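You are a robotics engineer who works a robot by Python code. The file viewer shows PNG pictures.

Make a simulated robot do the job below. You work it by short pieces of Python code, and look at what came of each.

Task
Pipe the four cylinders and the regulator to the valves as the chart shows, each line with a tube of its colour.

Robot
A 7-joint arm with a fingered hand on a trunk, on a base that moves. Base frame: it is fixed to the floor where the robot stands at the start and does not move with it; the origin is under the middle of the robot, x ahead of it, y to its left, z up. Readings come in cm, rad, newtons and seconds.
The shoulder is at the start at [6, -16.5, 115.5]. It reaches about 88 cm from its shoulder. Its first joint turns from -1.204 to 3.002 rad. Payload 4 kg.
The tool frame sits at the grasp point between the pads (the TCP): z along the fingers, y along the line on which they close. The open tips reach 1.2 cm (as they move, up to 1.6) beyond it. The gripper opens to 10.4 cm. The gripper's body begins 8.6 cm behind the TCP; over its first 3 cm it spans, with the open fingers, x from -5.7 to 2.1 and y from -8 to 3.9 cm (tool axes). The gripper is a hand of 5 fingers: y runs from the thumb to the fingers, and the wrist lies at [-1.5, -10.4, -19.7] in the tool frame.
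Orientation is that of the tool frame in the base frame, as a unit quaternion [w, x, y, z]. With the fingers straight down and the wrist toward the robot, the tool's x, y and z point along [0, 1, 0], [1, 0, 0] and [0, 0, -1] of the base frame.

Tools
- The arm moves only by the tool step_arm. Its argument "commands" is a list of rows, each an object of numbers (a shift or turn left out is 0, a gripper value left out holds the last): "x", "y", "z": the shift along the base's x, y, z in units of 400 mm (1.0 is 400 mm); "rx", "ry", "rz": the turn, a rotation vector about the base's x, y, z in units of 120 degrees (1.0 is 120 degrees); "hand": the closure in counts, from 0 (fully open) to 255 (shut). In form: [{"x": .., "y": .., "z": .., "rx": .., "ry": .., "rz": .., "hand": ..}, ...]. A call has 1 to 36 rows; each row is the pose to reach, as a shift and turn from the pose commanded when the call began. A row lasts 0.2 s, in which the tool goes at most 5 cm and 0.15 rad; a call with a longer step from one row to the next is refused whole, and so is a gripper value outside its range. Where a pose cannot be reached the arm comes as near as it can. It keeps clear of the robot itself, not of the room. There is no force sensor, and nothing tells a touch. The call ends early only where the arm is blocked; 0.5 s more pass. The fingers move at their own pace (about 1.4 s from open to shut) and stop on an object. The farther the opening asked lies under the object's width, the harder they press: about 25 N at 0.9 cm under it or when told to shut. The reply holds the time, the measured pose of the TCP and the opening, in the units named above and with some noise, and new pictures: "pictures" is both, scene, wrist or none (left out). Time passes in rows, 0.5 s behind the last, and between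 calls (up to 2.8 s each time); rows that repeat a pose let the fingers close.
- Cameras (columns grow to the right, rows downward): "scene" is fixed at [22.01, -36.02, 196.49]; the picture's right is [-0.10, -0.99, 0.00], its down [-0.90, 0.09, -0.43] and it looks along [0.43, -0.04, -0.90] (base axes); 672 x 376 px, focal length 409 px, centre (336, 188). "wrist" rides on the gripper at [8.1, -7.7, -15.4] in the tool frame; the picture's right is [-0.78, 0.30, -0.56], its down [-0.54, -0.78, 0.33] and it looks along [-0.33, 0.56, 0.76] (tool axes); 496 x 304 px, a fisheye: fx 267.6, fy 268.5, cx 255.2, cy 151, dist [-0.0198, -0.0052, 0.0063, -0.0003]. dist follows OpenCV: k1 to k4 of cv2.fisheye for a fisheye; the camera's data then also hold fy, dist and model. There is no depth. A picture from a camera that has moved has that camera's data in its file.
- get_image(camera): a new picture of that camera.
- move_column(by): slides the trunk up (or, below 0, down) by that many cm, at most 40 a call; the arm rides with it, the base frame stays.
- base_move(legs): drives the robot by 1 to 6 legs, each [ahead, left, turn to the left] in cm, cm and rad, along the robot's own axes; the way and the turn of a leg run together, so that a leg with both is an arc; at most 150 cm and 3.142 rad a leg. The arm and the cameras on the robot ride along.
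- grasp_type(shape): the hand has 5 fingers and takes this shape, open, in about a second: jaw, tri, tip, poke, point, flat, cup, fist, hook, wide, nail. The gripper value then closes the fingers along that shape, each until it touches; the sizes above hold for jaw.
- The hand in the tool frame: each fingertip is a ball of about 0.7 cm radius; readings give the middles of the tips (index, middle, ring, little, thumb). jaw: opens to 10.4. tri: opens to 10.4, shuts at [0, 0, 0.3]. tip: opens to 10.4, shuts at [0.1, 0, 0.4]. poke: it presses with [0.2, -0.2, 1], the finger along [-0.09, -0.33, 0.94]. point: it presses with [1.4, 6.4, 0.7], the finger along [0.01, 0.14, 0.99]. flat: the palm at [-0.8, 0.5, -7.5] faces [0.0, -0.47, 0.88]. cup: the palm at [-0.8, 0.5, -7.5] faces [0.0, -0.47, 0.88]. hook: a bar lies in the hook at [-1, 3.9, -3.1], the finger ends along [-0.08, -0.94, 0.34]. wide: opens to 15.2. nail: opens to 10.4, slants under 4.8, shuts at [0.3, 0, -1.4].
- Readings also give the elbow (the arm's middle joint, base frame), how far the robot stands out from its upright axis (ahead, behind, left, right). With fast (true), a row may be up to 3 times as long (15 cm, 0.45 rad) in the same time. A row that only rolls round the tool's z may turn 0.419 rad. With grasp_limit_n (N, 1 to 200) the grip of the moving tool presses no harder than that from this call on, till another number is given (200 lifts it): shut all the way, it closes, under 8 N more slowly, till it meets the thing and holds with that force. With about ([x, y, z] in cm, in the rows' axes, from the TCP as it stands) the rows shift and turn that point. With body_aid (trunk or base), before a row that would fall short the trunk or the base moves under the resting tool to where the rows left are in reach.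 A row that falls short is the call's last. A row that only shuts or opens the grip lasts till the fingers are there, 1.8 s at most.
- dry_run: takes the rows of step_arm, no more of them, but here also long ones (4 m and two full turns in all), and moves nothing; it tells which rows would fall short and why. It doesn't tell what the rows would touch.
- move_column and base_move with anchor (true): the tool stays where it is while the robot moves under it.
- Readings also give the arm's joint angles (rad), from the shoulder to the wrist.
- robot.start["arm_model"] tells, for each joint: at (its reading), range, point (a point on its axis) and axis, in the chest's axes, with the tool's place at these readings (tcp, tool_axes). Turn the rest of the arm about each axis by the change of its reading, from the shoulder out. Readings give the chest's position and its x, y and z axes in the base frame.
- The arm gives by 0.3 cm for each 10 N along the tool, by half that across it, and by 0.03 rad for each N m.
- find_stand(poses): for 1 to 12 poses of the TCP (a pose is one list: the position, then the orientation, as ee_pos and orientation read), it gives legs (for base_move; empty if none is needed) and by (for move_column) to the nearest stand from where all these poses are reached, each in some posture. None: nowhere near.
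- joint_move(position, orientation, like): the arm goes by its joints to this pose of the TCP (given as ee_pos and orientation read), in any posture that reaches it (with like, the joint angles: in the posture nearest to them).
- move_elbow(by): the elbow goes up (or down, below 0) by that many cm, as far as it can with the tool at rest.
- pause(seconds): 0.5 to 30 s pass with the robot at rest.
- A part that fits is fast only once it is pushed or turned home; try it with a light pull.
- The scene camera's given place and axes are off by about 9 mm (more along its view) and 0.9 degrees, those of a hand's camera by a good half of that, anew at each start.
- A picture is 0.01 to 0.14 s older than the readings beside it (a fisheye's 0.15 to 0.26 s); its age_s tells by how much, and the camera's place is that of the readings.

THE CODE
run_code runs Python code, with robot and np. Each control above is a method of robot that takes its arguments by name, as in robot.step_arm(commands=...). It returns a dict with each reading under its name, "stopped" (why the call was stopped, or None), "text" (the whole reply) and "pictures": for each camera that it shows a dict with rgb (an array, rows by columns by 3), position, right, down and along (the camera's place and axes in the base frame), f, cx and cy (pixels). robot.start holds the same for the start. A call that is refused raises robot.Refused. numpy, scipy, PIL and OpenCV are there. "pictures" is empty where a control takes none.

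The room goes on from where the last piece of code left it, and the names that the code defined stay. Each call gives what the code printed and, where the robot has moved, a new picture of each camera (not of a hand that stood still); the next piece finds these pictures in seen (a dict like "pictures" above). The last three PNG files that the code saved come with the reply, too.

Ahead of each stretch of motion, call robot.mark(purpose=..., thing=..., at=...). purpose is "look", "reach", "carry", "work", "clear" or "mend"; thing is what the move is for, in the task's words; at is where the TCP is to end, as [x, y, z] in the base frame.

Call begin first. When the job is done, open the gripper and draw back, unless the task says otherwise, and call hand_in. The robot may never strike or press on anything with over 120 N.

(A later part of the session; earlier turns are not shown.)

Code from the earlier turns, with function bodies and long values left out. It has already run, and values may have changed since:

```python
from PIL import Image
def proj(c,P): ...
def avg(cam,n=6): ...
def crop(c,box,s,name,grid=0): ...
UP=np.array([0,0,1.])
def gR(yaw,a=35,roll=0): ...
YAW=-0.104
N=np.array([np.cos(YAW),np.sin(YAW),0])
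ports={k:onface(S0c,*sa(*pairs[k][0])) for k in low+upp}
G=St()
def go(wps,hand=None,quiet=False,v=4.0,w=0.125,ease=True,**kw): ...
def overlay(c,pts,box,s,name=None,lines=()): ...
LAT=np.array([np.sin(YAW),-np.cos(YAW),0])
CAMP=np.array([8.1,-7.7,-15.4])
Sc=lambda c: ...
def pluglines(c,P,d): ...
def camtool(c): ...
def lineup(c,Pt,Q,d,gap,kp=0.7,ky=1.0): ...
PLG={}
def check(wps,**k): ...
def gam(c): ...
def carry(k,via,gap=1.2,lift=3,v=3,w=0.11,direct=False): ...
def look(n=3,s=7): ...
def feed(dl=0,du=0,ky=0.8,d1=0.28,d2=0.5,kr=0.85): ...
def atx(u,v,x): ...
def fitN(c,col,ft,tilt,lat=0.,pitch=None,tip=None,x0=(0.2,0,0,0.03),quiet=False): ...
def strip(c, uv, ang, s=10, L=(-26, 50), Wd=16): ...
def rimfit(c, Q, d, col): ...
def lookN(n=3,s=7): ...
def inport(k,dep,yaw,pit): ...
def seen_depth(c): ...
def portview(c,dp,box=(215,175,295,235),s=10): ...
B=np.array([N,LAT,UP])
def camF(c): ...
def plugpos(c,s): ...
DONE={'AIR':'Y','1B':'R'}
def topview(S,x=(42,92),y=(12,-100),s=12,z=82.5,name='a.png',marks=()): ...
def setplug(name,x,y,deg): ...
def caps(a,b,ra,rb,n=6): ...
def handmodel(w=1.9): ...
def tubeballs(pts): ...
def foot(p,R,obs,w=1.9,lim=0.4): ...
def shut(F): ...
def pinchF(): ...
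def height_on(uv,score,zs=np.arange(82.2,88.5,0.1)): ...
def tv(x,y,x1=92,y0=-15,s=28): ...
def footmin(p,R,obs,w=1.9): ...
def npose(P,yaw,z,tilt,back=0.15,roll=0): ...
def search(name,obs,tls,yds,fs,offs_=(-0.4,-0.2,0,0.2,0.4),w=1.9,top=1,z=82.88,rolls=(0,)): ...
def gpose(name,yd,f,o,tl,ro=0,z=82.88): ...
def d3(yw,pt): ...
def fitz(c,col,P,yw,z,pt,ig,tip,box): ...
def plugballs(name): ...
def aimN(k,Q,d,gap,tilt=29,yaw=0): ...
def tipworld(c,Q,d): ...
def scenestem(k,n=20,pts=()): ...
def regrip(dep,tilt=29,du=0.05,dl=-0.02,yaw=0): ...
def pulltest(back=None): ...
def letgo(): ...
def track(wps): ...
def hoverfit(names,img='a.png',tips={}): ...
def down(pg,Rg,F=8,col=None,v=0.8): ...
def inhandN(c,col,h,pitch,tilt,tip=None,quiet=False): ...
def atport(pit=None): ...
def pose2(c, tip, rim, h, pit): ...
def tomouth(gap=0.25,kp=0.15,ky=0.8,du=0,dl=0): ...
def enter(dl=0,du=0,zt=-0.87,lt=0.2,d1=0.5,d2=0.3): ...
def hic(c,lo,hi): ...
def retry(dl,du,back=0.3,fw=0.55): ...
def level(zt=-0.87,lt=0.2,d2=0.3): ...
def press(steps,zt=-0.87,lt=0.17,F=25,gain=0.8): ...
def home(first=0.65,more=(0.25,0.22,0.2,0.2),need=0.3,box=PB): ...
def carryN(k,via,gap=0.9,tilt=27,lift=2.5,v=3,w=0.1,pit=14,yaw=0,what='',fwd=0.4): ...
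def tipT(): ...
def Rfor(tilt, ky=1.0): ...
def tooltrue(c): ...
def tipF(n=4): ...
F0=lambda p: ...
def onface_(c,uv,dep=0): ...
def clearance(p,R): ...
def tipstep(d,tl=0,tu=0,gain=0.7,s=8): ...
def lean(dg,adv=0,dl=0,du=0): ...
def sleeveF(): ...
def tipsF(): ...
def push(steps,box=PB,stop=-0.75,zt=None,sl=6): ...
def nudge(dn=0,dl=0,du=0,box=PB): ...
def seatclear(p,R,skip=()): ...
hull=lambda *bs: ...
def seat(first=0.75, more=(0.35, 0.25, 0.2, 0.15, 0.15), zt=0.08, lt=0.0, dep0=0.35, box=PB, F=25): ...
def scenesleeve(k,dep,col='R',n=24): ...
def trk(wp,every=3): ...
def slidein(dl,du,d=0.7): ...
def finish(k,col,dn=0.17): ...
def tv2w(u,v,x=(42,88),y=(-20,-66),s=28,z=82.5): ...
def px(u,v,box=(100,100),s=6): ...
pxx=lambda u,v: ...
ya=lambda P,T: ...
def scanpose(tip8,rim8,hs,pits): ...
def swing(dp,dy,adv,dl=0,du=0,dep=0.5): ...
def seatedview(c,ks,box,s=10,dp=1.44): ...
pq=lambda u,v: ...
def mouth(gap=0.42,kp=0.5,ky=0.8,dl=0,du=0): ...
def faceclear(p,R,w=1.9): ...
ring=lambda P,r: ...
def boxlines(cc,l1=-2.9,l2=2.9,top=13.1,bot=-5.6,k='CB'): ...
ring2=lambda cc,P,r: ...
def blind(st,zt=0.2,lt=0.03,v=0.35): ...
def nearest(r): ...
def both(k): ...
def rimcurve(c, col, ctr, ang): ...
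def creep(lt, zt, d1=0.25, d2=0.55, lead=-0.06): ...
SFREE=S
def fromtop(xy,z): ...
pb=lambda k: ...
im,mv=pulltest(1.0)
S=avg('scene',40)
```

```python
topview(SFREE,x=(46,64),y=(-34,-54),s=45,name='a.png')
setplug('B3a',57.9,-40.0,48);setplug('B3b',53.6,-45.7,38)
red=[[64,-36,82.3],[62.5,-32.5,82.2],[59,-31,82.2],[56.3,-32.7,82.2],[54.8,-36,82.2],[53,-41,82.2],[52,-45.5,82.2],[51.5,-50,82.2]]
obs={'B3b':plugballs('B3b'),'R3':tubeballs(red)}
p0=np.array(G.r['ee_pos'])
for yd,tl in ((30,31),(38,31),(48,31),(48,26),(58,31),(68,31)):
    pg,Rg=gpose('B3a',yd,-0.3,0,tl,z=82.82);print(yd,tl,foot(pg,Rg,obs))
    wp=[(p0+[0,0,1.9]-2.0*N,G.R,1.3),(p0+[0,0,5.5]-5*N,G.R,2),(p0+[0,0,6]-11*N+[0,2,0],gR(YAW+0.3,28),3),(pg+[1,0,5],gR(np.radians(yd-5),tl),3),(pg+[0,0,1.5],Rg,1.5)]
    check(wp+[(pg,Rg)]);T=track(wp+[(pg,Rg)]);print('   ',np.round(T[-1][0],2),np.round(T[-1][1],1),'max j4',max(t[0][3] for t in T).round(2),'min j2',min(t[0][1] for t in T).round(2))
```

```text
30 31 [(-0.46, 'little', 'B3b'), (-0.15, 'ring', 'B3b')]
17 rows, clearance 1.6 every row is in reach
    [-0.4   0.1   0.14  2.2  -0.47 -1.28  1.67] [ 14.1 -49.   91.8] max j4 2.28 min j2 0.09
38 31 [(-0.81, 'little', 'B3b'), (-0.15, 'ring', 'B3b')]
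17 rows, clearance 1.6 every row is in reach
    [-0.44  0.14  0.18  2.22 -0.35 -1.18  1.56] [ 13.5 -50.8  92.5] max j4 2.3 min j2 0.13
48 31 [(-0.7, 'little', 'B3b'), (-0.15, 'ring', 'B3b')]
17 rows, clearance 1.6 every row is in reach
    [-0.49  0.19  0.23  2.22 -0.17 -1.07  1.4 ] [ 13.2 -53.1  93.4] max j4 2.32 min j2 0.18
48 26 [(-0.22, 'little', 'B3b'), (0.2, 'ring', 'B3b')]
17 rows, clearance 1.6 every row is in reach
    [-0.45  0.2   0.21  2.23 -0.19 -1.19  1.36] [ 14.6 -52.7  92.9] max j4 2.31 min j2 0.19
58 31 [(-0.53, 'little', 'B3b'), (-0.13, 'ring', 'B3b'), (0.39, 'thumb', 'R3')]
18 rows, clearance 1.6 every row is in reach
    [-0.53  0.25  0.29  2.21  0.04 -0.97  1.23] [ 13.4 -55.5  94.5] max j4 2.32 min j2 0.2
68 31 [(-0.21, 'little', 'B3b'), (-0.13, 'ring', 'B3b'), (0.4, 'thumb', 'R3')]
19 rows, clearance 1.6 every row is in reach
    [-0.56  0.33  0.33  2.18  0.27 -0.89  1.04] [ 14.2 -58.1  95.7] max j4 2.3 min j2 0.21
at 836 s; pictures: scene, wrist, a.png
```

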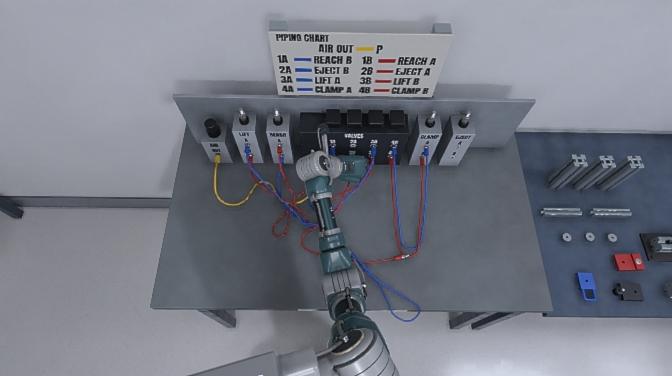

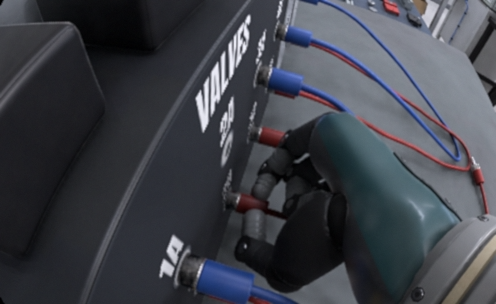

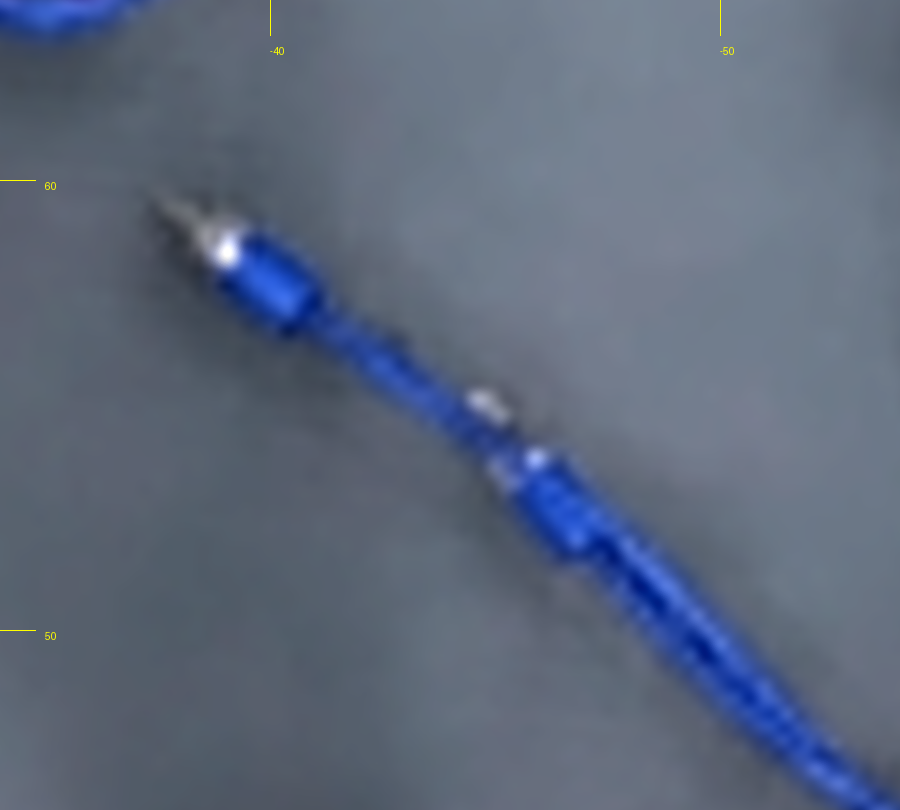

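```python
setplug('B3a',58.2,-39.7,54)
yd,tl=42,27
pg,Rg=gpose('B3a',yd,-0.3,0,tl,z=82.82)
wp=[(p0+[0,0,1.9]-2.0*N,G.R,1.3),(p0+[0,0,5.5]-5*N,G.R,2),(p0+[0,0,6]-11*N+[0,2,0],gR(YAW+0.3,28),3),(pg+[1,0,5],gR(np.radians(yd-5),tl),3),(pg+[0,0,2.0],Rg,1.5)]
if check(wp):
    letgo()
    robot.mark(purpose='reach',thing='blue tube plug for port EJECT B',at=pg.tolist())
    if go(wp):
        hoverfit(['B3a']);S=avg('scene',30);topview(S,x=(32,78),y=(-24,-72),s=24,name='b.png')
```

```text
16 rows, clearance 1.6 every row is in reach
t 840.8 pos [58.45, -39.63, 83.61] gap 2.21 stopped None q [-0.396, 0.223, 0.162, 2.274, -0.264, -1.332, 1.475] elbow [16.35, -53.05, 92.35] chestz 123.64
  err [0.   0.04 0.16] 0.004
B3a moved by [0.3  0.83] -0.3 -> [ 58.5  -38.87] 54
at 841 s; pictures: scene, wrist, a.png, b.png
```

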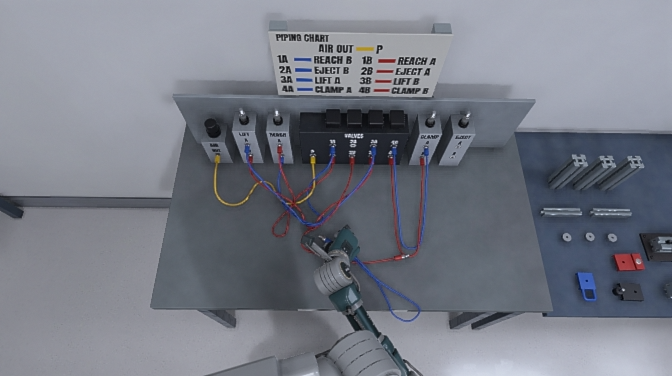

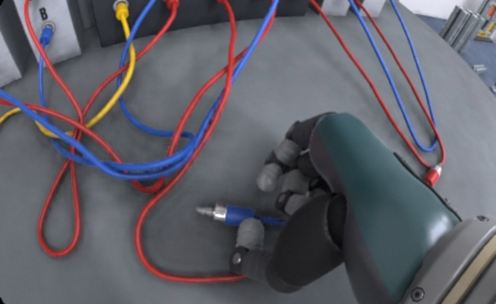

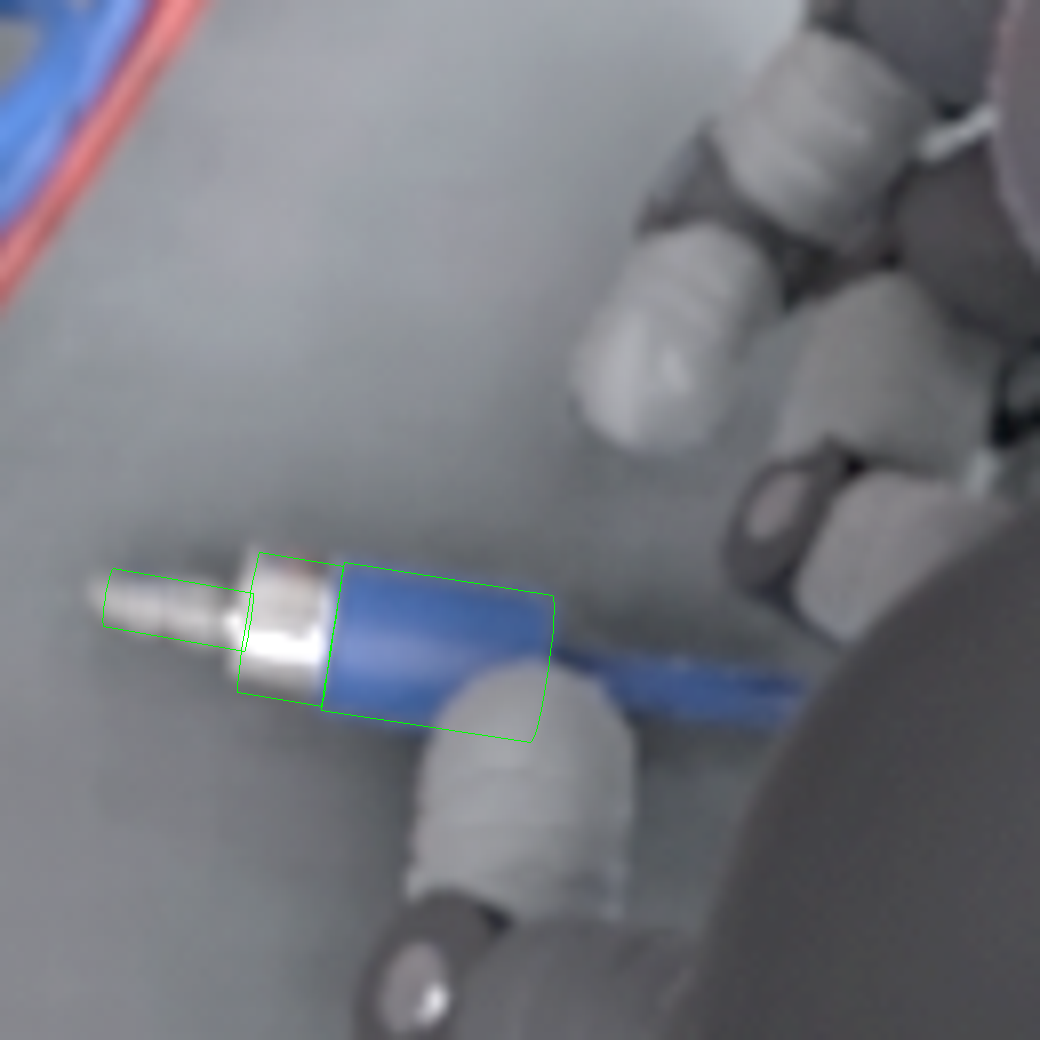

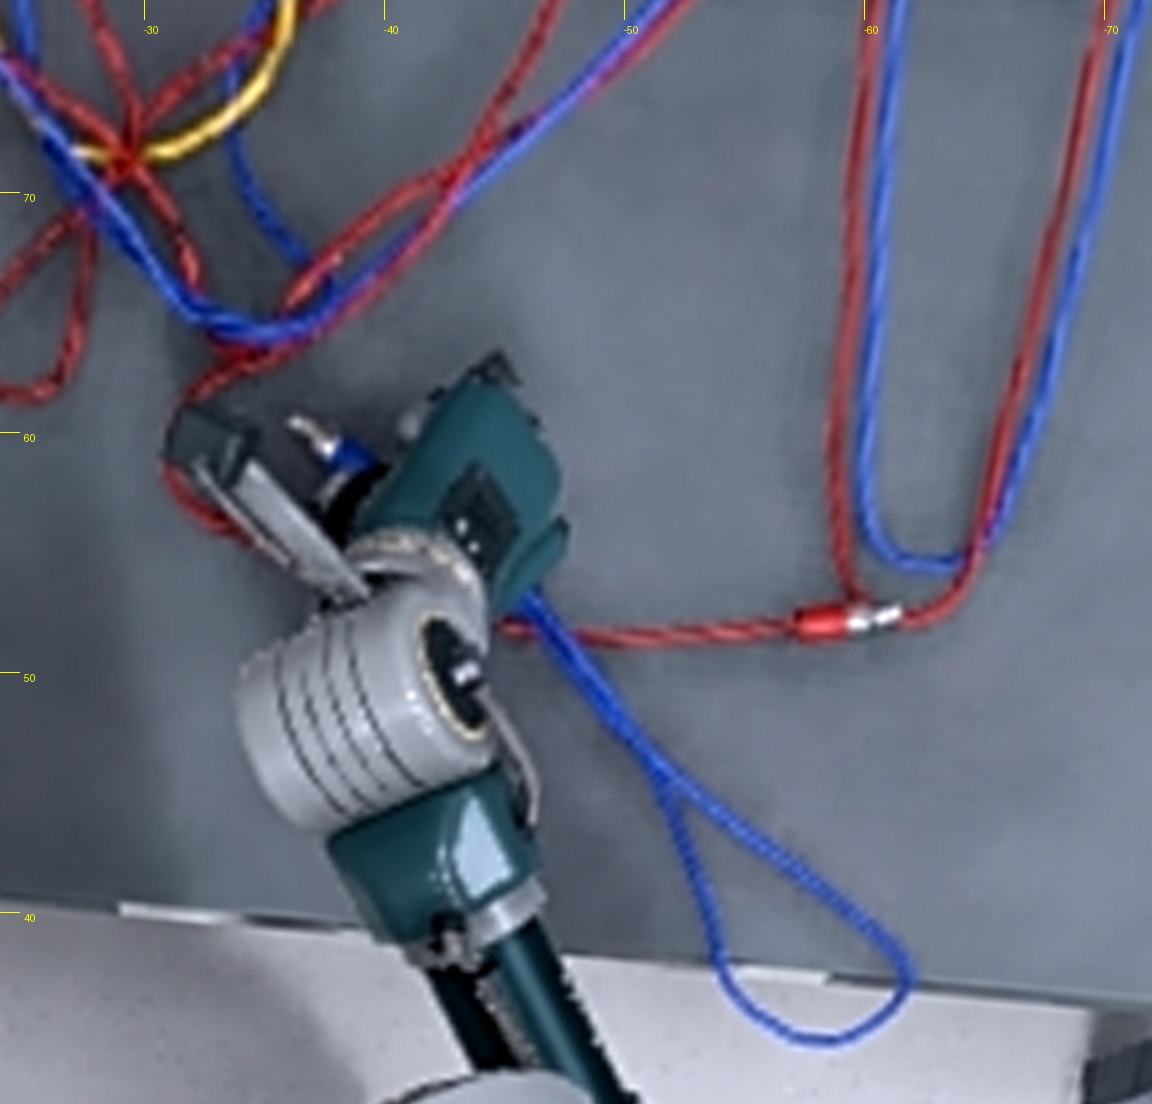

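```python
PLG['B3a']=G.fit['B3a'];setplug('B3b',53.7,-45.4,36)
aleg=[[56.6,-41.6,82.8],[55.5,-43.3,83.2],[54.3,-45,83.6],[52.5,-46.8,83.3]]
obs={'B3b':plugballs('B3b'),'R3':tubeballs(red),'a':tubeballs(aleg[1:])}
for tl in (25,28,31):
    for yd in (34,44,54,64,70,76):
        pg,Rg=gpose('B3a',yd,-0.2,0,tl,z=82.82);print(tl,yd,foot(pg,Rg,obs,lim=0.3))
```

```text
25 34 [(-0.28, 'little', 'a'), (0.19, 'ring', 'a'), (0.2, 'little', 'B3b')]
25 44 [(-0.29, 'little', 'a'), (0.16, 'little', 'B3b')]
25 54 [(-0.11, 'little', 'a'), (0.28, 'little', 'B3b')]
25 64 [(0.07, 'little', 'a')]
25 70 []
25 76 []
28 34 [(-0.51, 'little', 'a'), (-0.03, 'little', 'B3b'), (0.0, 'ring', 'a'), (0.26, 'ring', 'B3b')]
28 44 [(-0.58, 'little', 'a'), (-0.11, 'little', 'B3b'), (0.23, 'ring', 'a')]
28 54 [(-0.39, 'little', 'a'), (0.01, 'little', 'B3b')]
28 64 [(-0.17, 'little', 'a'), (0.13, 'little', 'B3b')]
28 70 [(0.22, 'little', 'a'), (0.23, 'little', 'B3b')]
28 76 []
31 34 [(-0.69, 'little', 'a'), (-0.24, 'little', 'B3b'), (-0.17, 'ring', 'a'), (0.06, 'ring', 'B3b')]
31 44 [(-0.85, 'little', 'a'), (-0.4, 'little', 'B3b'), (0.07, 'ring', 'a'), (0.26, 'ring', 'B3b')]
31 54 [(-0.67, 'little', 'a'), (-0.27, 'little', 'B3b'), (0.2, 'ring', 'a')]
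31 64 [(-0.39, 'little', 'a'), (-0.14, 'little', 'B3b'), (0.26, 'ring', 'a')]
31 70 [(-0.03, 'little', 'B3b'), (0.08, 'little', 'a')]
31 76 [(0.27, 'little', 'B3b')]
at 841 s; pictures: none, as the robot has not moved
```

```python
pg,Rg=gpose('B3a',72,-0.3,0,29,z=82.82)
if check([(pg+[0,0,1.2],Rg,1.0),(pg,Rg,0.8)]):
    go([(pg+[0,0,1.2],Rg,1.0)],quiet=True);hoverfit(['B3a'],img='b.png')
    dP=G.fit['B3a'][0]-PLG['B3a'][0]
    if np.linalg.norm(dP)<0.6:
        PLG['B3a']=G.fit['B3a'];pg,Rg=gpose('B3a',72,-0.3,0,29,z=82.8);down(pg,Rg,15)
```

```text
8 rows, clearance 21.3 every row is in reach
B3a moved by [0.19 0.08] 0.3 -> [ 58.69 -38.79] 54
down: err [0.1  0.01 0.07] tips [82.78, 82.94] [[0.18, 1.98, -1.35], [-0.88, -0.32, -4.64]]
gap 0.65 [83.14, 82.9] [1.0, 0.91, -1.32] [0.15, -1.23, -1.51]
at 849 s; pictures: scene, wrist, b.png, a.png
```

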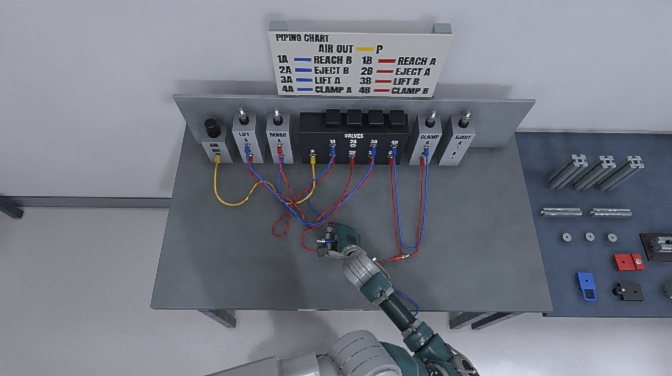

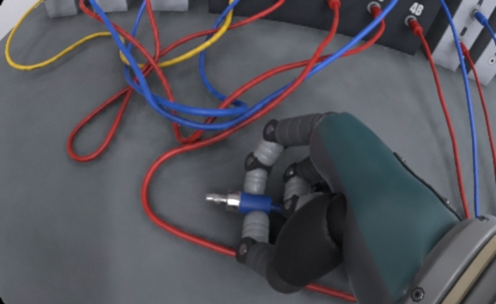

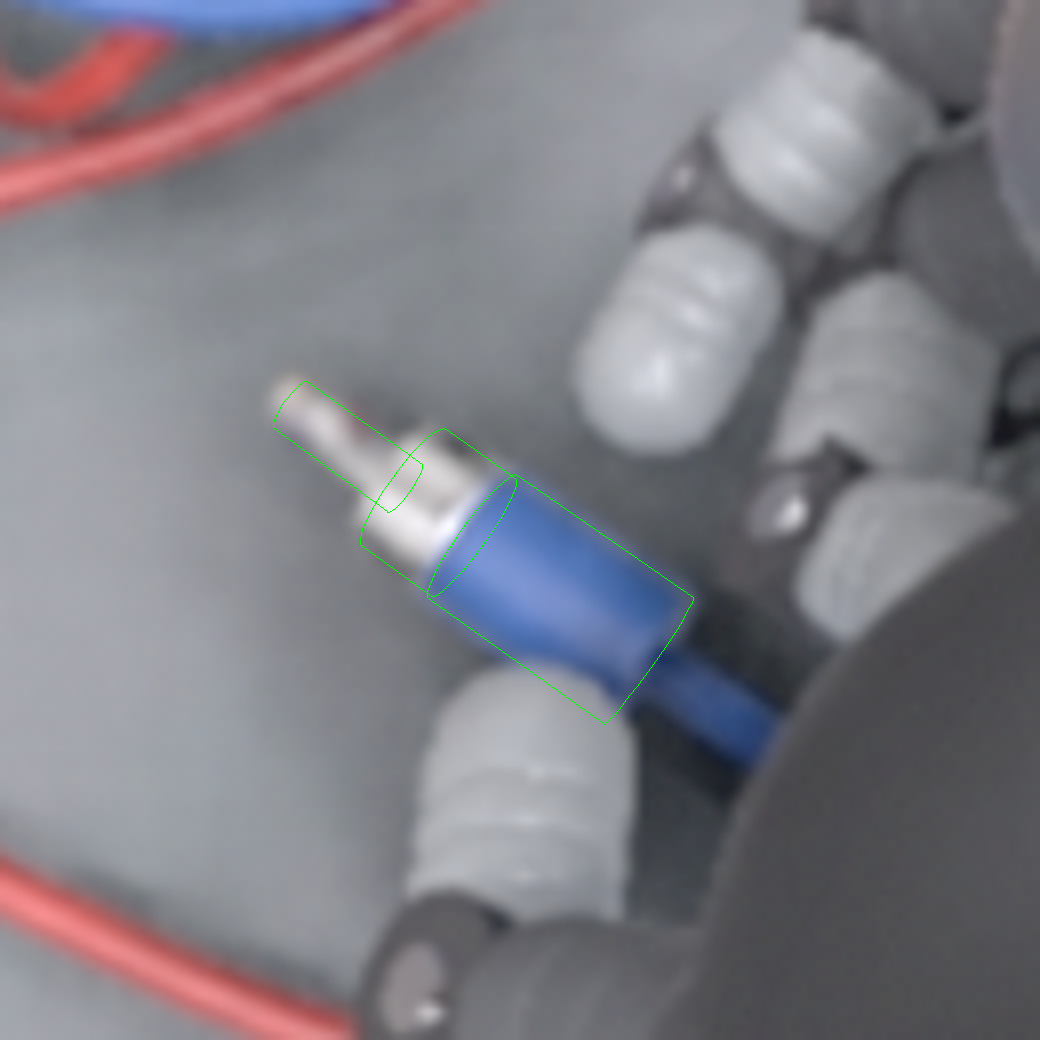

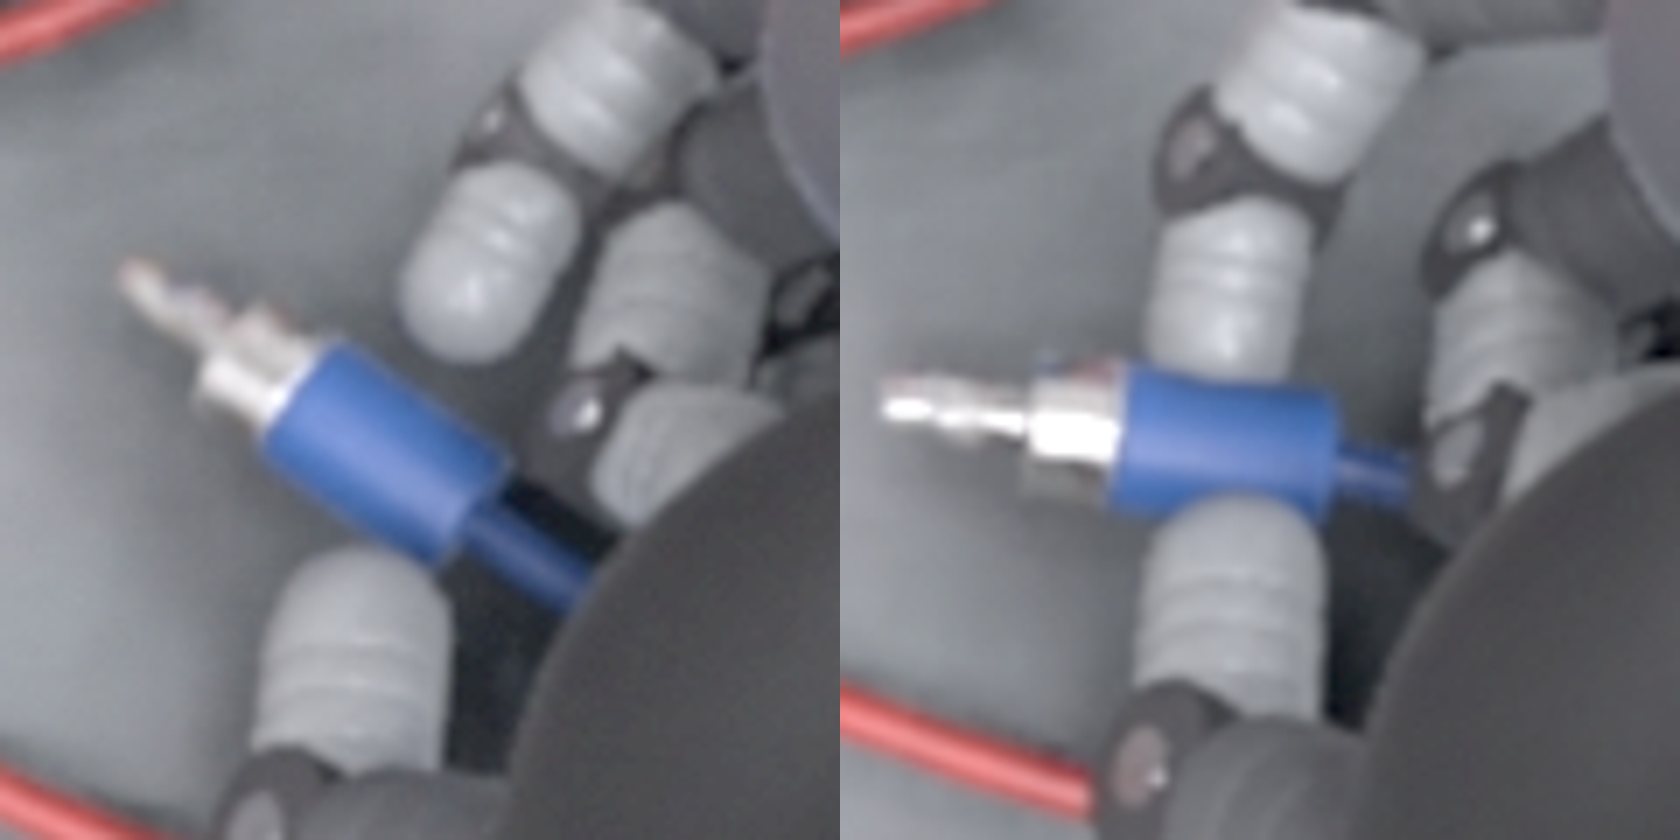

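```python
G.col='B';G.h=1.05
via=[(G.p+[0.2,0,2.2],G.R,1.4),(np.array([61,-45,88.5]),gR(np.radians(42),30),3),(np.array([64.5,-60,90.5]),gR(np.radians(8),30),3),(np.array([69,-74.5,89.5]),gR(np.radians(-12),30),3)]
print(carryN('EB',via,gap=1.3,tilt=30,lift=0,v=3,w=0.11,pit=4,yaw=-7,what='blue',fwd=0.45))
print(tipsF(),camF(G.c))
```

```text
24 rows, clearance 1.2 every row is in reach
lowest elbow [ 23.  -56.1  93.4]
t 854.6 pos [76.54, -78.42, 86.47] gap 0.66 stopped None q [0.113, 0.675, 0.611, 1.285, -0.216, -1.346, 1.784] elbow [36.64, -58.46, 97.97] chestz 123.6
  err [ 0.26 -0.12 -0.03] 0.009
gap 0.66 [1.0, 0.91, -1.32] [0.13, -1.24, -1.67] elbow [36.64, -58.46, 97.97]
in hand: fwd of pinch 0.34 right 0.09 yaw -11.6 pitch 4 cost 16.4
port EB score 32 px off [ 0.67 -2.35]
tip->port: ahead,right,up [ 1.41  0.41 -0.02]  axis yaw(right),pitch deg [-4.2  0.8]
cols from 447 rows from 155 port at [451.93 156.69]
[[ 96  96  96  93  94  96 102  97 102 100  98]
 [ 91  95  92  98 115  95 105 112  79  94  97]
 [ 91  92  75 116  74  46  86 110  90  97  97]
 [ 89  89  90  93  84  82  88  95  94  94  97]
 [ 90  88  90  70  95  91  94  96  95  94  96]
 [ 93  90  89  64  95  89  92  94  95  95  95]
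 [ 94  93  89  64  96  92  91  94  95  96  97]]
True
[-4.54 -0.27  0.21] [-4.17 -7.32 16.75]
at 855 s; pictures: scene, wrist, a.png, b.png
```

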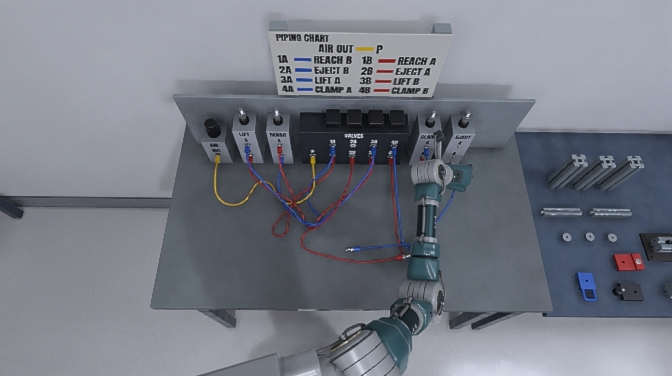

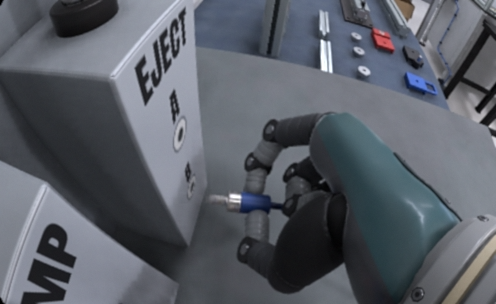

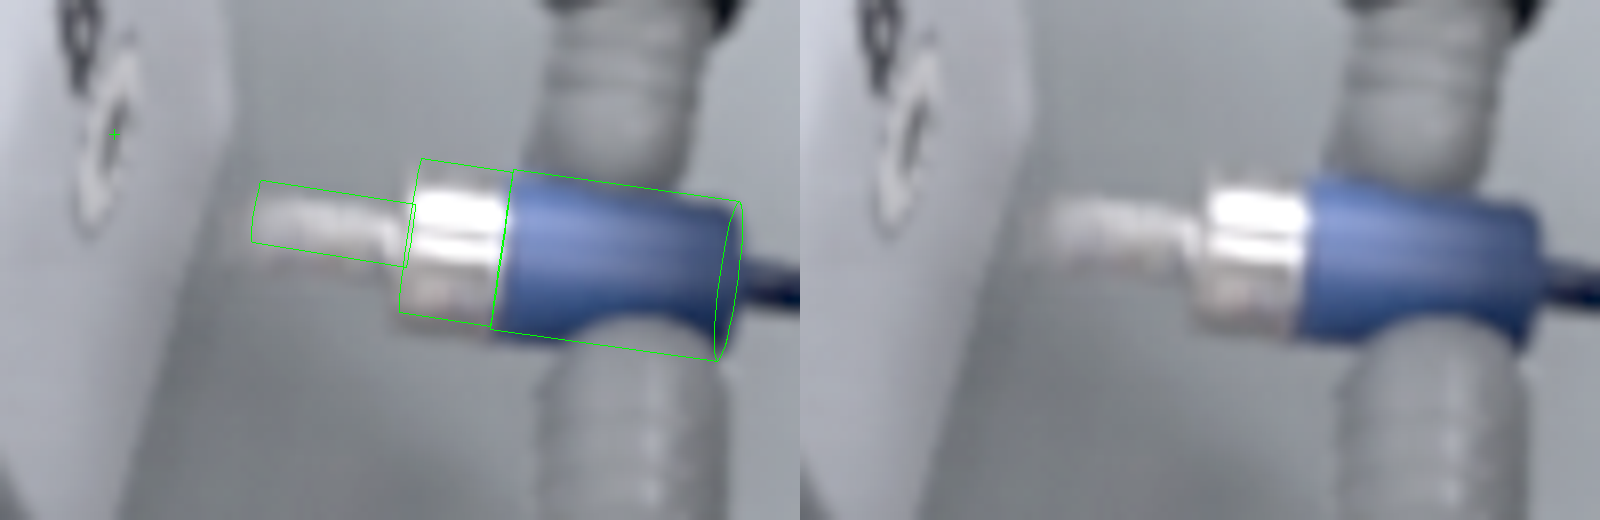

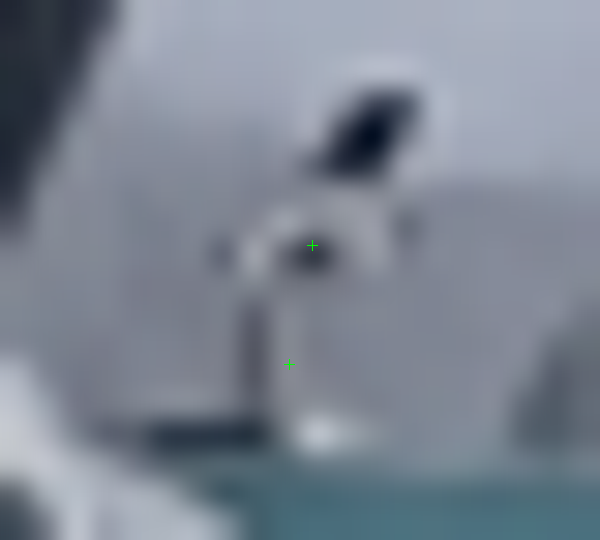

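```python
S=avg('scene',50)
scanpose((228,228),(505,255),[1.05],[0,4,8,12,16])
sc_=Sc(S);u=proj(sc_,ports['EB']).round().astype(int);g=S['rgb'].astype(float).mean(2);g0=SFREE['rgb'].astype(float).mean(2)
print(np.round(g[u[1]-2:u[1]+9,u[0]-5:u[0]+6]).astype(int),u);print(np.round(100*(g/g0)[u[1]-2:u[1]+9,u[0]-5:u[0]+6]).astype(int))
print(rimcurve(G.c,'B',(241,201),0.1))
g_=dict(S);g_['rgb']=(255*np.clip((S['rgb'].astype(float)-50)/70,0,1)).astype(np.uint8)
Image.fromarray(np.array(overlay(g_,[proj(sc_,ports['EB'])],(u[0]-10,u[1]-8,u[0]+10,u[1]+10),30,None))).save('b.png')
c=avg('wrist',20);g_=dict(c);g_['rgb']=(255*np.clip((c['rgb'].astype(float)-50)/150,0,1)).astype(np.uint8)
Image.fromarray(np.array(crop(g_,(178,170,278,235),12,None))).save('a.png')
```

```text
1.05 0 fwd of pinch 0.4 right 0.09 yaw -13.7 res [ 1.4  0.2 -1.4 -0.1]
    scene tip px(30x) [274. 370.] rel [-1.36 -0.51 -0.19]
1.05 4 fwd of pinch 0.39 right 0.09 yaw -15.3 res [ 1.2  0.2 -1.1 -0.1]
    scene tip px(30x) [271. 362.] rel [-1.38 -0.6   0.02]
1.05 8 fwd of pinch 0.38 right 0.09 yaw -16.9 res [ 1.   0.1 -1.  -0. ]
    scene tip px(30x) [268. 353.] rel [-1.41 -0.68  0.24]
1.05 12 fwd of pinch 0.39 right 0.08 yaw -18.6 res [ 1.   0.1 -1.  -0. ]
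    scene tip px(30x) [266. 346.] rel [-1.44 -0.77  0.45]
1.05 16 fwd of pinch 0.41 right 0.07 yaw -20.4 res [ 1.  0. -1.  0.]
    scene tip px(30x) [263. 339.] rel [-1.48 -0.85  0.66]
[[ 96  96  96  92  94  96 102  98 101 100  98]
 [ 91  95  92  98 116  95 105 112  79  95  97]
 [ 91  92  76 116  74  47  86 110  90  97  98]
 [ 89  89  90  94  84  82  88  95  94  94  97]
 [ 90  88  90  71  95  91  94  96  96  95  97]
 [ 93  91  88  64  95  90  93  94  95  94  95]
 [ 94  93  89  64  95  92  91  94  96  96  97]
 [ 96  96  85  67  91 102  96  92  95  96  97]
 [ 47  44  43  43  82 139 119 102  94  97  98]
 [ 69  66  68  68  70  83  84  86  90  94  94]
 [116  82  60  63  68  67  70  73  74  74  72]] [452 157]
[[ 70  70  70  67  69  71  72  70  72  71  71]
 [ 67  68  69  68  69  68  70  70  68  69  70]
 [ 66  68  69  70  68  65  68  69  69  71  71]
 [ 65  64  67  76  67  67  68  68  68  68  70]
 [ 66  64  65  52  68  65  67  69  69  69  70]
 [ 70  68  66  48  70  67  69  70  71  70  71]
 [ 72  71  68  49  73  70  70  71  73  74  74]
 [ 76  77  68  53  73  83  78  75  77  78  77]
 [ 38  37  36  35  69 117 101  86  79  82  80]
 [ 59  56  59  58  60  74  74  76  80  82  77]
 [121  85  60  63  67  69  72  75  76  74  72]]
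(np.float64(0.84), np.float64(-1.6), array([-0. ,  0.1, -0. , -0.1, -0. , -0. , -0. , -0. , -0.1, -0.3, -0.6]))
at 855 s; pictures: b.png, a.png
```

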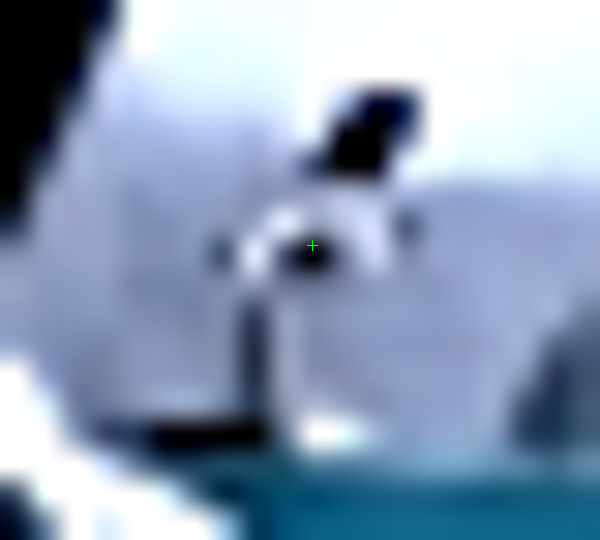

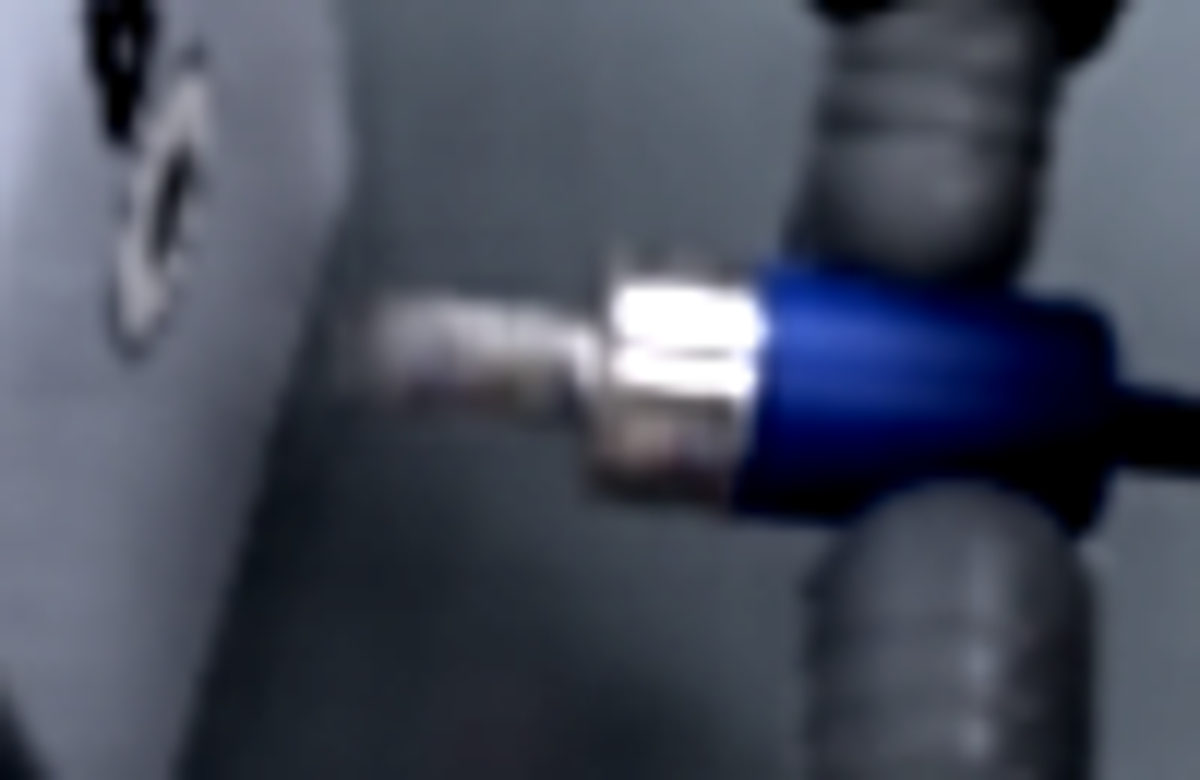

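```python
scanpose((226,229),(505,256),[1.4,1.6,1.8],[0,4,8])
c=G.c;sc_=Sc(S)
ims=[]
g_=dict(S);g_['rgb']=(255*np.clip((S['rgb'].astype(float)-30)/110,0,1)).astype(np.uint8)
for h,pit in ((1.05,4),(1.65,4),(1.65,10)):
    Q,d=pose2(c,*G.tr,h,pit);T=tipworld(c,Q,d);dw=camtool(c)@d
    ims.append(np.array(overlay(g_,[proj(sc_,ports['EB'])],(u[0]-8,u[1]-6,u[0]+8,u[1]+12),30,None,pluglines(sc_,T-3.07*dw,dw))))
Image.fromarray(np.hstack(ims)).save('a.png')
```

```text
1.4 0 fwd of pinch 0.33 right -0.06 yaw -13.7 res [ 1.2  0.2 -1.1 -0.1]
    scene tip px(30x) [268. 356.] rel [-1.39 -0.67  0.16]
1.4 4 fwd of pinch 0.32 right -0.06 yaw -15.3 res [ 0.9  0.1 -0.9 -0.1]
    scene tip px(30x) [265. 347.] rel [-1.41 -0.76  0.37]
1.4 8 fwd of pinch 0.31 right -0.06 yaw -17.0 res [ 0.8  0.1 -0.8 -0. ]
    scene tip px(30x) [262. 339.] rel [-1.44 -0.84  0.59]
1.6 0 fwd of pinch 0.29 right -0.14 yaw -13.7 res [ 1.   0.2 -0.9 -0.1]
    scene tip px(30x) [265. 348.] rel [-1.41 -0.75  0.36]
1.6 4 fwd of pinch 0.27 right -0.14 yaw -15.3 res [ 0.7  0.1 -0.7 -0. ]
    scene tip px(30x) [262. 339.] rel [-1.43 -0.84  0.58]
1.6 8 fwd of pinch 0.27 right -0.14 yaw -17.0 res [ 0.6  0.1 -0.6 -0. ]
    scene tip px(30x) [259. 331.] rel [-1.46 -0.93  0.79]
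1.8 0 fwd of pinch 0.25 right -0.22 yaw -13.6 res [ 0.7  0.1 -0.7 -0.1]
    scene tip px(30x) [262. 340.] rel [-1.43 -0.84  0.56]
1.8 4 fwd of pinch 0.23 right -0.22 yaw -15.3 res [ 0.5  0.1 -0.5 -0. ]
    scene tip px(30x) [259. 331.] rel [-1.45 -0.92  0.78]
1.8 8 fwd of pinch 0.23 right -0.22 yaw -17.0 res [ 0.4  0.  -0.4 -0. ]
    scene tip px(30x) [257. 323.] rel [-1.48 -1.01  0.99]
fwd of pinch 0.39 right 0.08 yaw -15.3 res [ 1.3  0.2 -1.3 -0.1]
fwd of pinch 0.26 right -0.16 yaw -15.3 res [ 0.7  0.1 -0.7 -0. ]
fwd of pinch 0.26 right -0.16 yaw -17.9 res [ 0.5  0.  -0.5 -0. ]
at 855 s; pictures: a.png
```

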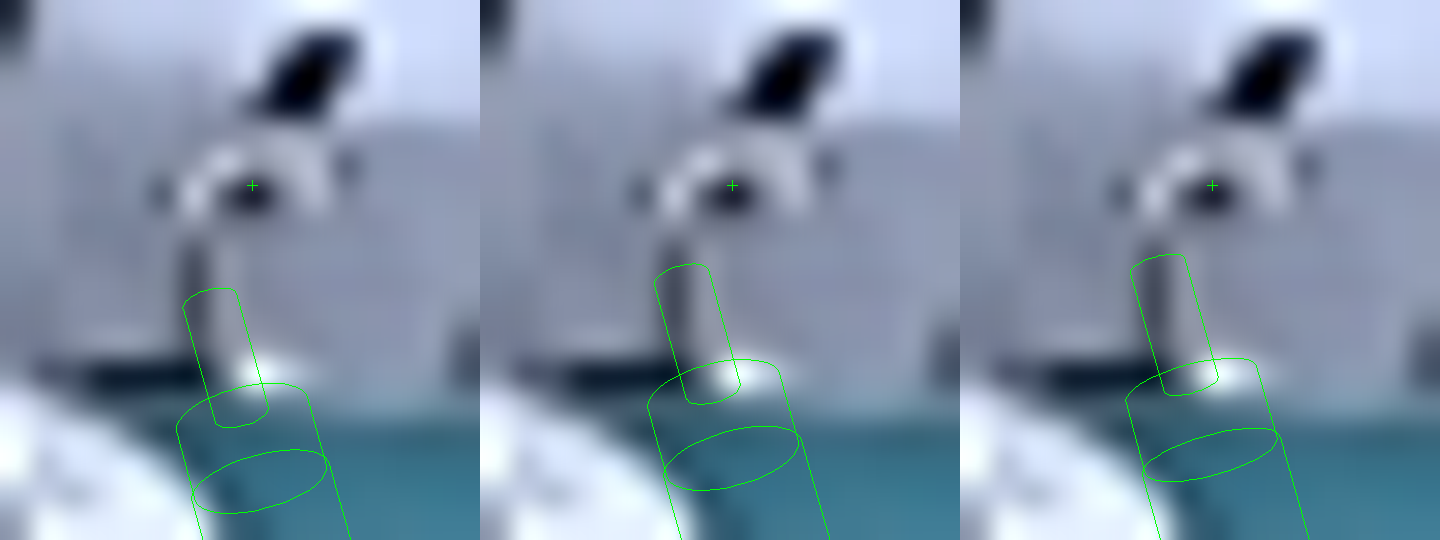

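```python
G.pit=6;G.h=1.65;G.Q,G.d=pose2(G.c,*G.tr,G.h,G.pit)
for ky in (0.4,0.6,0.8):
    p1,R1=lineup(G.c,G.Pt,G.Q,G.d,-1.65,kp=0.3,ky=ky)
    print(ky,round(clearance(p1,R1),2),faceclear(p1,R1,1.1),seatclear(p1,R1),B@(p1+R1@CAMP-ports['EB']))
```

```text
fwd of pinch 0.26 right -0.16 yaw -16.2 res [ 0.6  0.1 -0.6 -0. ]
tip->port: ahead,right,up [ 1.45  0.91 -0.73]  axis yaw(right),pitch deg [-8.71  2.84]
0.4 0.2 (0.83, 'thumb') (2.07, 'CA') [-0.32 -7.09 15.57]
tip->port: ahead,right,up [ 1.45  0.91 -0.73]  axis yaw(right),pitch deg [-8.71  2.84]
0.6 0.18 (0.77, 'thumb') (1.85, 'CA') [-0.1  -7.15 15.57]
tip->port: ahead,right,up [ 1.45  0.91 -0.73]  axis yaw(right),pitch deg [-8.71  2.84]
0.8 0.18 (0.67, 'thumb') (1.64, 'CA') [ 0.12 -7.2  15.57]
at 855 s; pictures: none, as the robot has not moved
```

```python
mouth(gap=0.55,kp=0.3,ky=0.8,dl=0.0,du=0.0);print(camF(G.c))
S1=avg('scene',40);g=S1['rgb'].astype(float).mean(2)
print(np.round(100*(g/g0)[u[1]-3:u[1]+6,u[0]-5:u[0]+6]).astype(int))
```

```text
tip->port: ahead,right,up [ 1.45  0.91 -0.73]  axis yaw(right),pitch deg [-8.71  2.84]
gap 0.66 err [ 0.02 -0.06  0.09] shift [ 0.28 -0.17  0.5 ] tcpF [-3.51  0.36 -1.72] depth -0.67
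cols from 447 rows from 155 port at [451.93 156.69]
[[ 81  84  86  86  87  84  89  91  93  92  94]
 [ 83  83  80  90 110  90  95 104  74  84  88]
 [ 85  80  66 104  68  44  76 101  84  86  87]
 [ 84  86  83  75  83  78  75  90  89  88  89]
 [ 81  83  82  79  70  68  79  84  88  87  87]
 [ 75  76  76  75  69  72  78  82  90  90  89]
 [ 82  86  77  81  85  81  81  88  91  91  93]]
port EB score 7 px off [-0.63 -3.11]
tip->port: ahead,right,up [ 0.72  0.03 -0.  ]  axis yaw(right),pitch deg [-2.23  2.06]
[-3.92  0.1  -0.37]
[-2.39 -6.63 16.08]
[[65 66 67 67 68 66 62 67 73 77 79]
 [59 60 62 62 64 62 63 65 66 65 68]
 [60 60 60 62 66 64 64 65 63 61 63]
 [62 60 60 63 62 61 61 64 64 62 63]
 [61 61 61 61 67 64 58 64 65 64 64]
 [59 60 59 58 50 49 58 60 63 63 63]
 [56 57 57 56 52 54 58 61 67 67 66]
 [62 65 59 62 64 61 62 67 70 70 71]
 [56 46 52 56 58 62 69 74 76 75 77]]
at 857 s; pictures: scene, wrist, a.png, b.png
```

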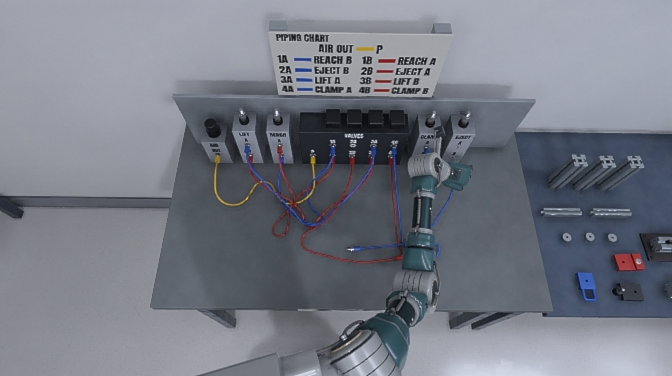

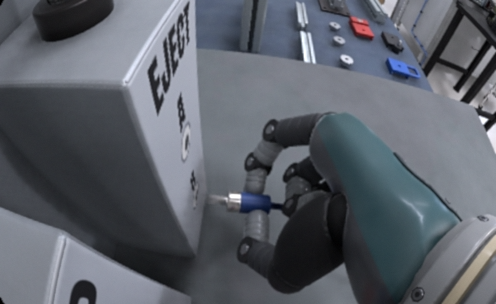

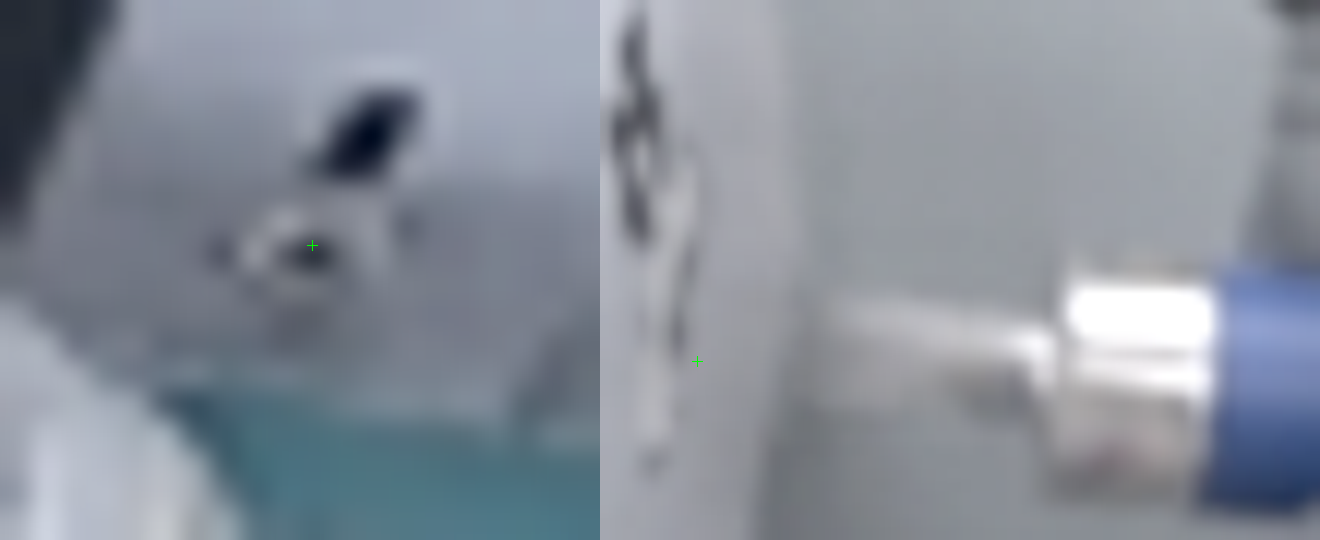

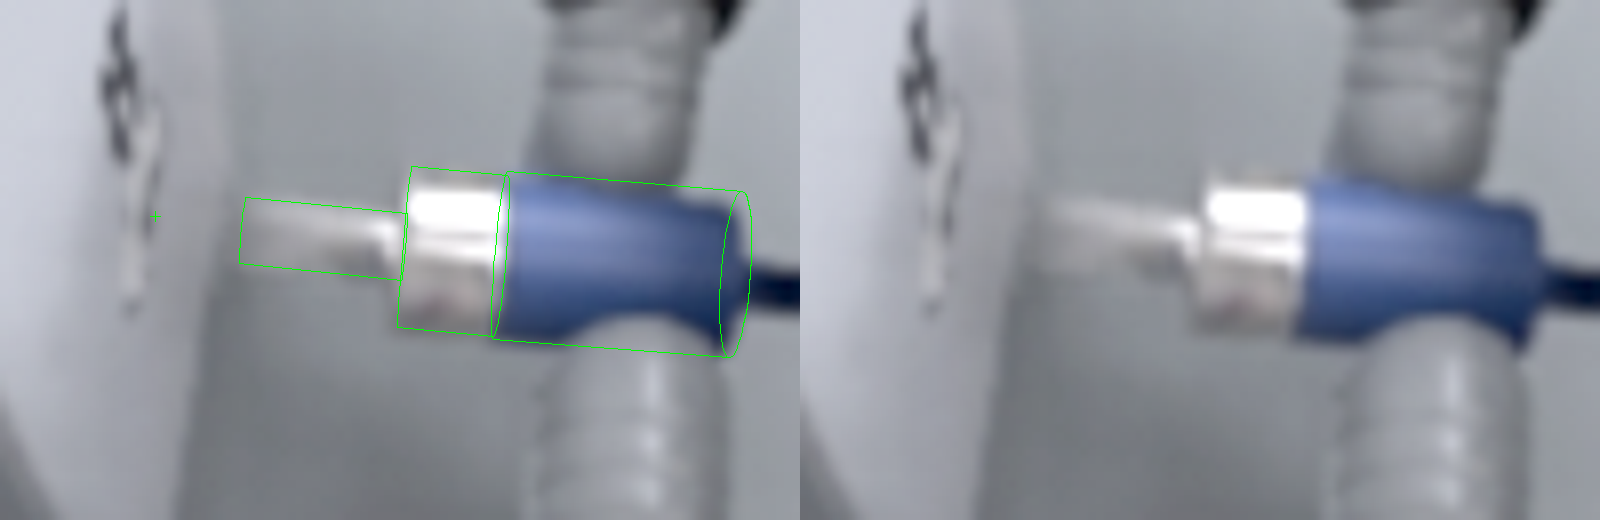

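```python
G.c0=G.c
go([(G.p+0.15*N+0.12*LAT+0.1*UP,G.R,0.25),(G.p+0.48*N+0.12*LAT+0.1*UP,G.R,0.25)],quiet=True,ease=False);lookN(10);print(tipsF())
both('EB')
S1=avg('scene',60);g=S1['rgb'].astype(float).mean(2)
print(np.round(100*(g/g0)[u[1]-3:u[1]+5,u[0]-5:u[0]+6]).astype(int));print(np.round(0.6*g0[u[1]-2:u[1]+3,u[0]-5:u[0]+6]).astype(int))
```

```text
gap 0.66 err [0.25 0.01 0.13] shift [-0.09 -0.03  0.13] tcpF [-2.8   0.55 -1.58] depth 0.07
[-3.21  0.29 -0.23]
cols from 447 rows from 155 port at [451.93 156.69]
[[ 77  79  77  78  81  83  89  86  90  89  87]
 [ 79  82  79  83  97  84  96  99  75  88  88]
 [ 77  78  62  91  59  48  65  89  79  86  85]
 [ 79  80  80  72  67  57  63  79  82  84  82]
 [ 80  84  89  92  86  97  75  76  79  81  78]
 [106  69  62  70  72  76  78  84  86  96  81]
 [129 110  67  66  73  73  75  75  75  76  72]]
[[59 60 60 62 64 65 61 61 67 66 67]
 [56 57 56 57 59 62 63 61 64 63 62]
 [58 60 59 58 58 60 64 62 64 64 64]
 [56 57 57 55 55 66 51 56 61 62 61]
 [58 57 59 59 54 46 49 56 60 60 59]
 [58 60 64 67 61 69 54 55 57 58 56]
 [80 51 46 52 53 57 58 63 65 72 61]
 [98 84 51 50 55 55 57 57 57 57 55]]
[[ 82  82  82  82  82  81  85  84  85  85  83]
 [ 82  83  80  86 101  84  89  97  70  82  83]
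 [ 82  81  66  99  65  43  76  95  78  83  83]
 [ 82  84  81  74  75  73  77  84  83  83  83]
 [ 82  83  83  82  84  84  84  83  83  83  83]]
at 858 s; pictures: scene, wrist, a.png
```

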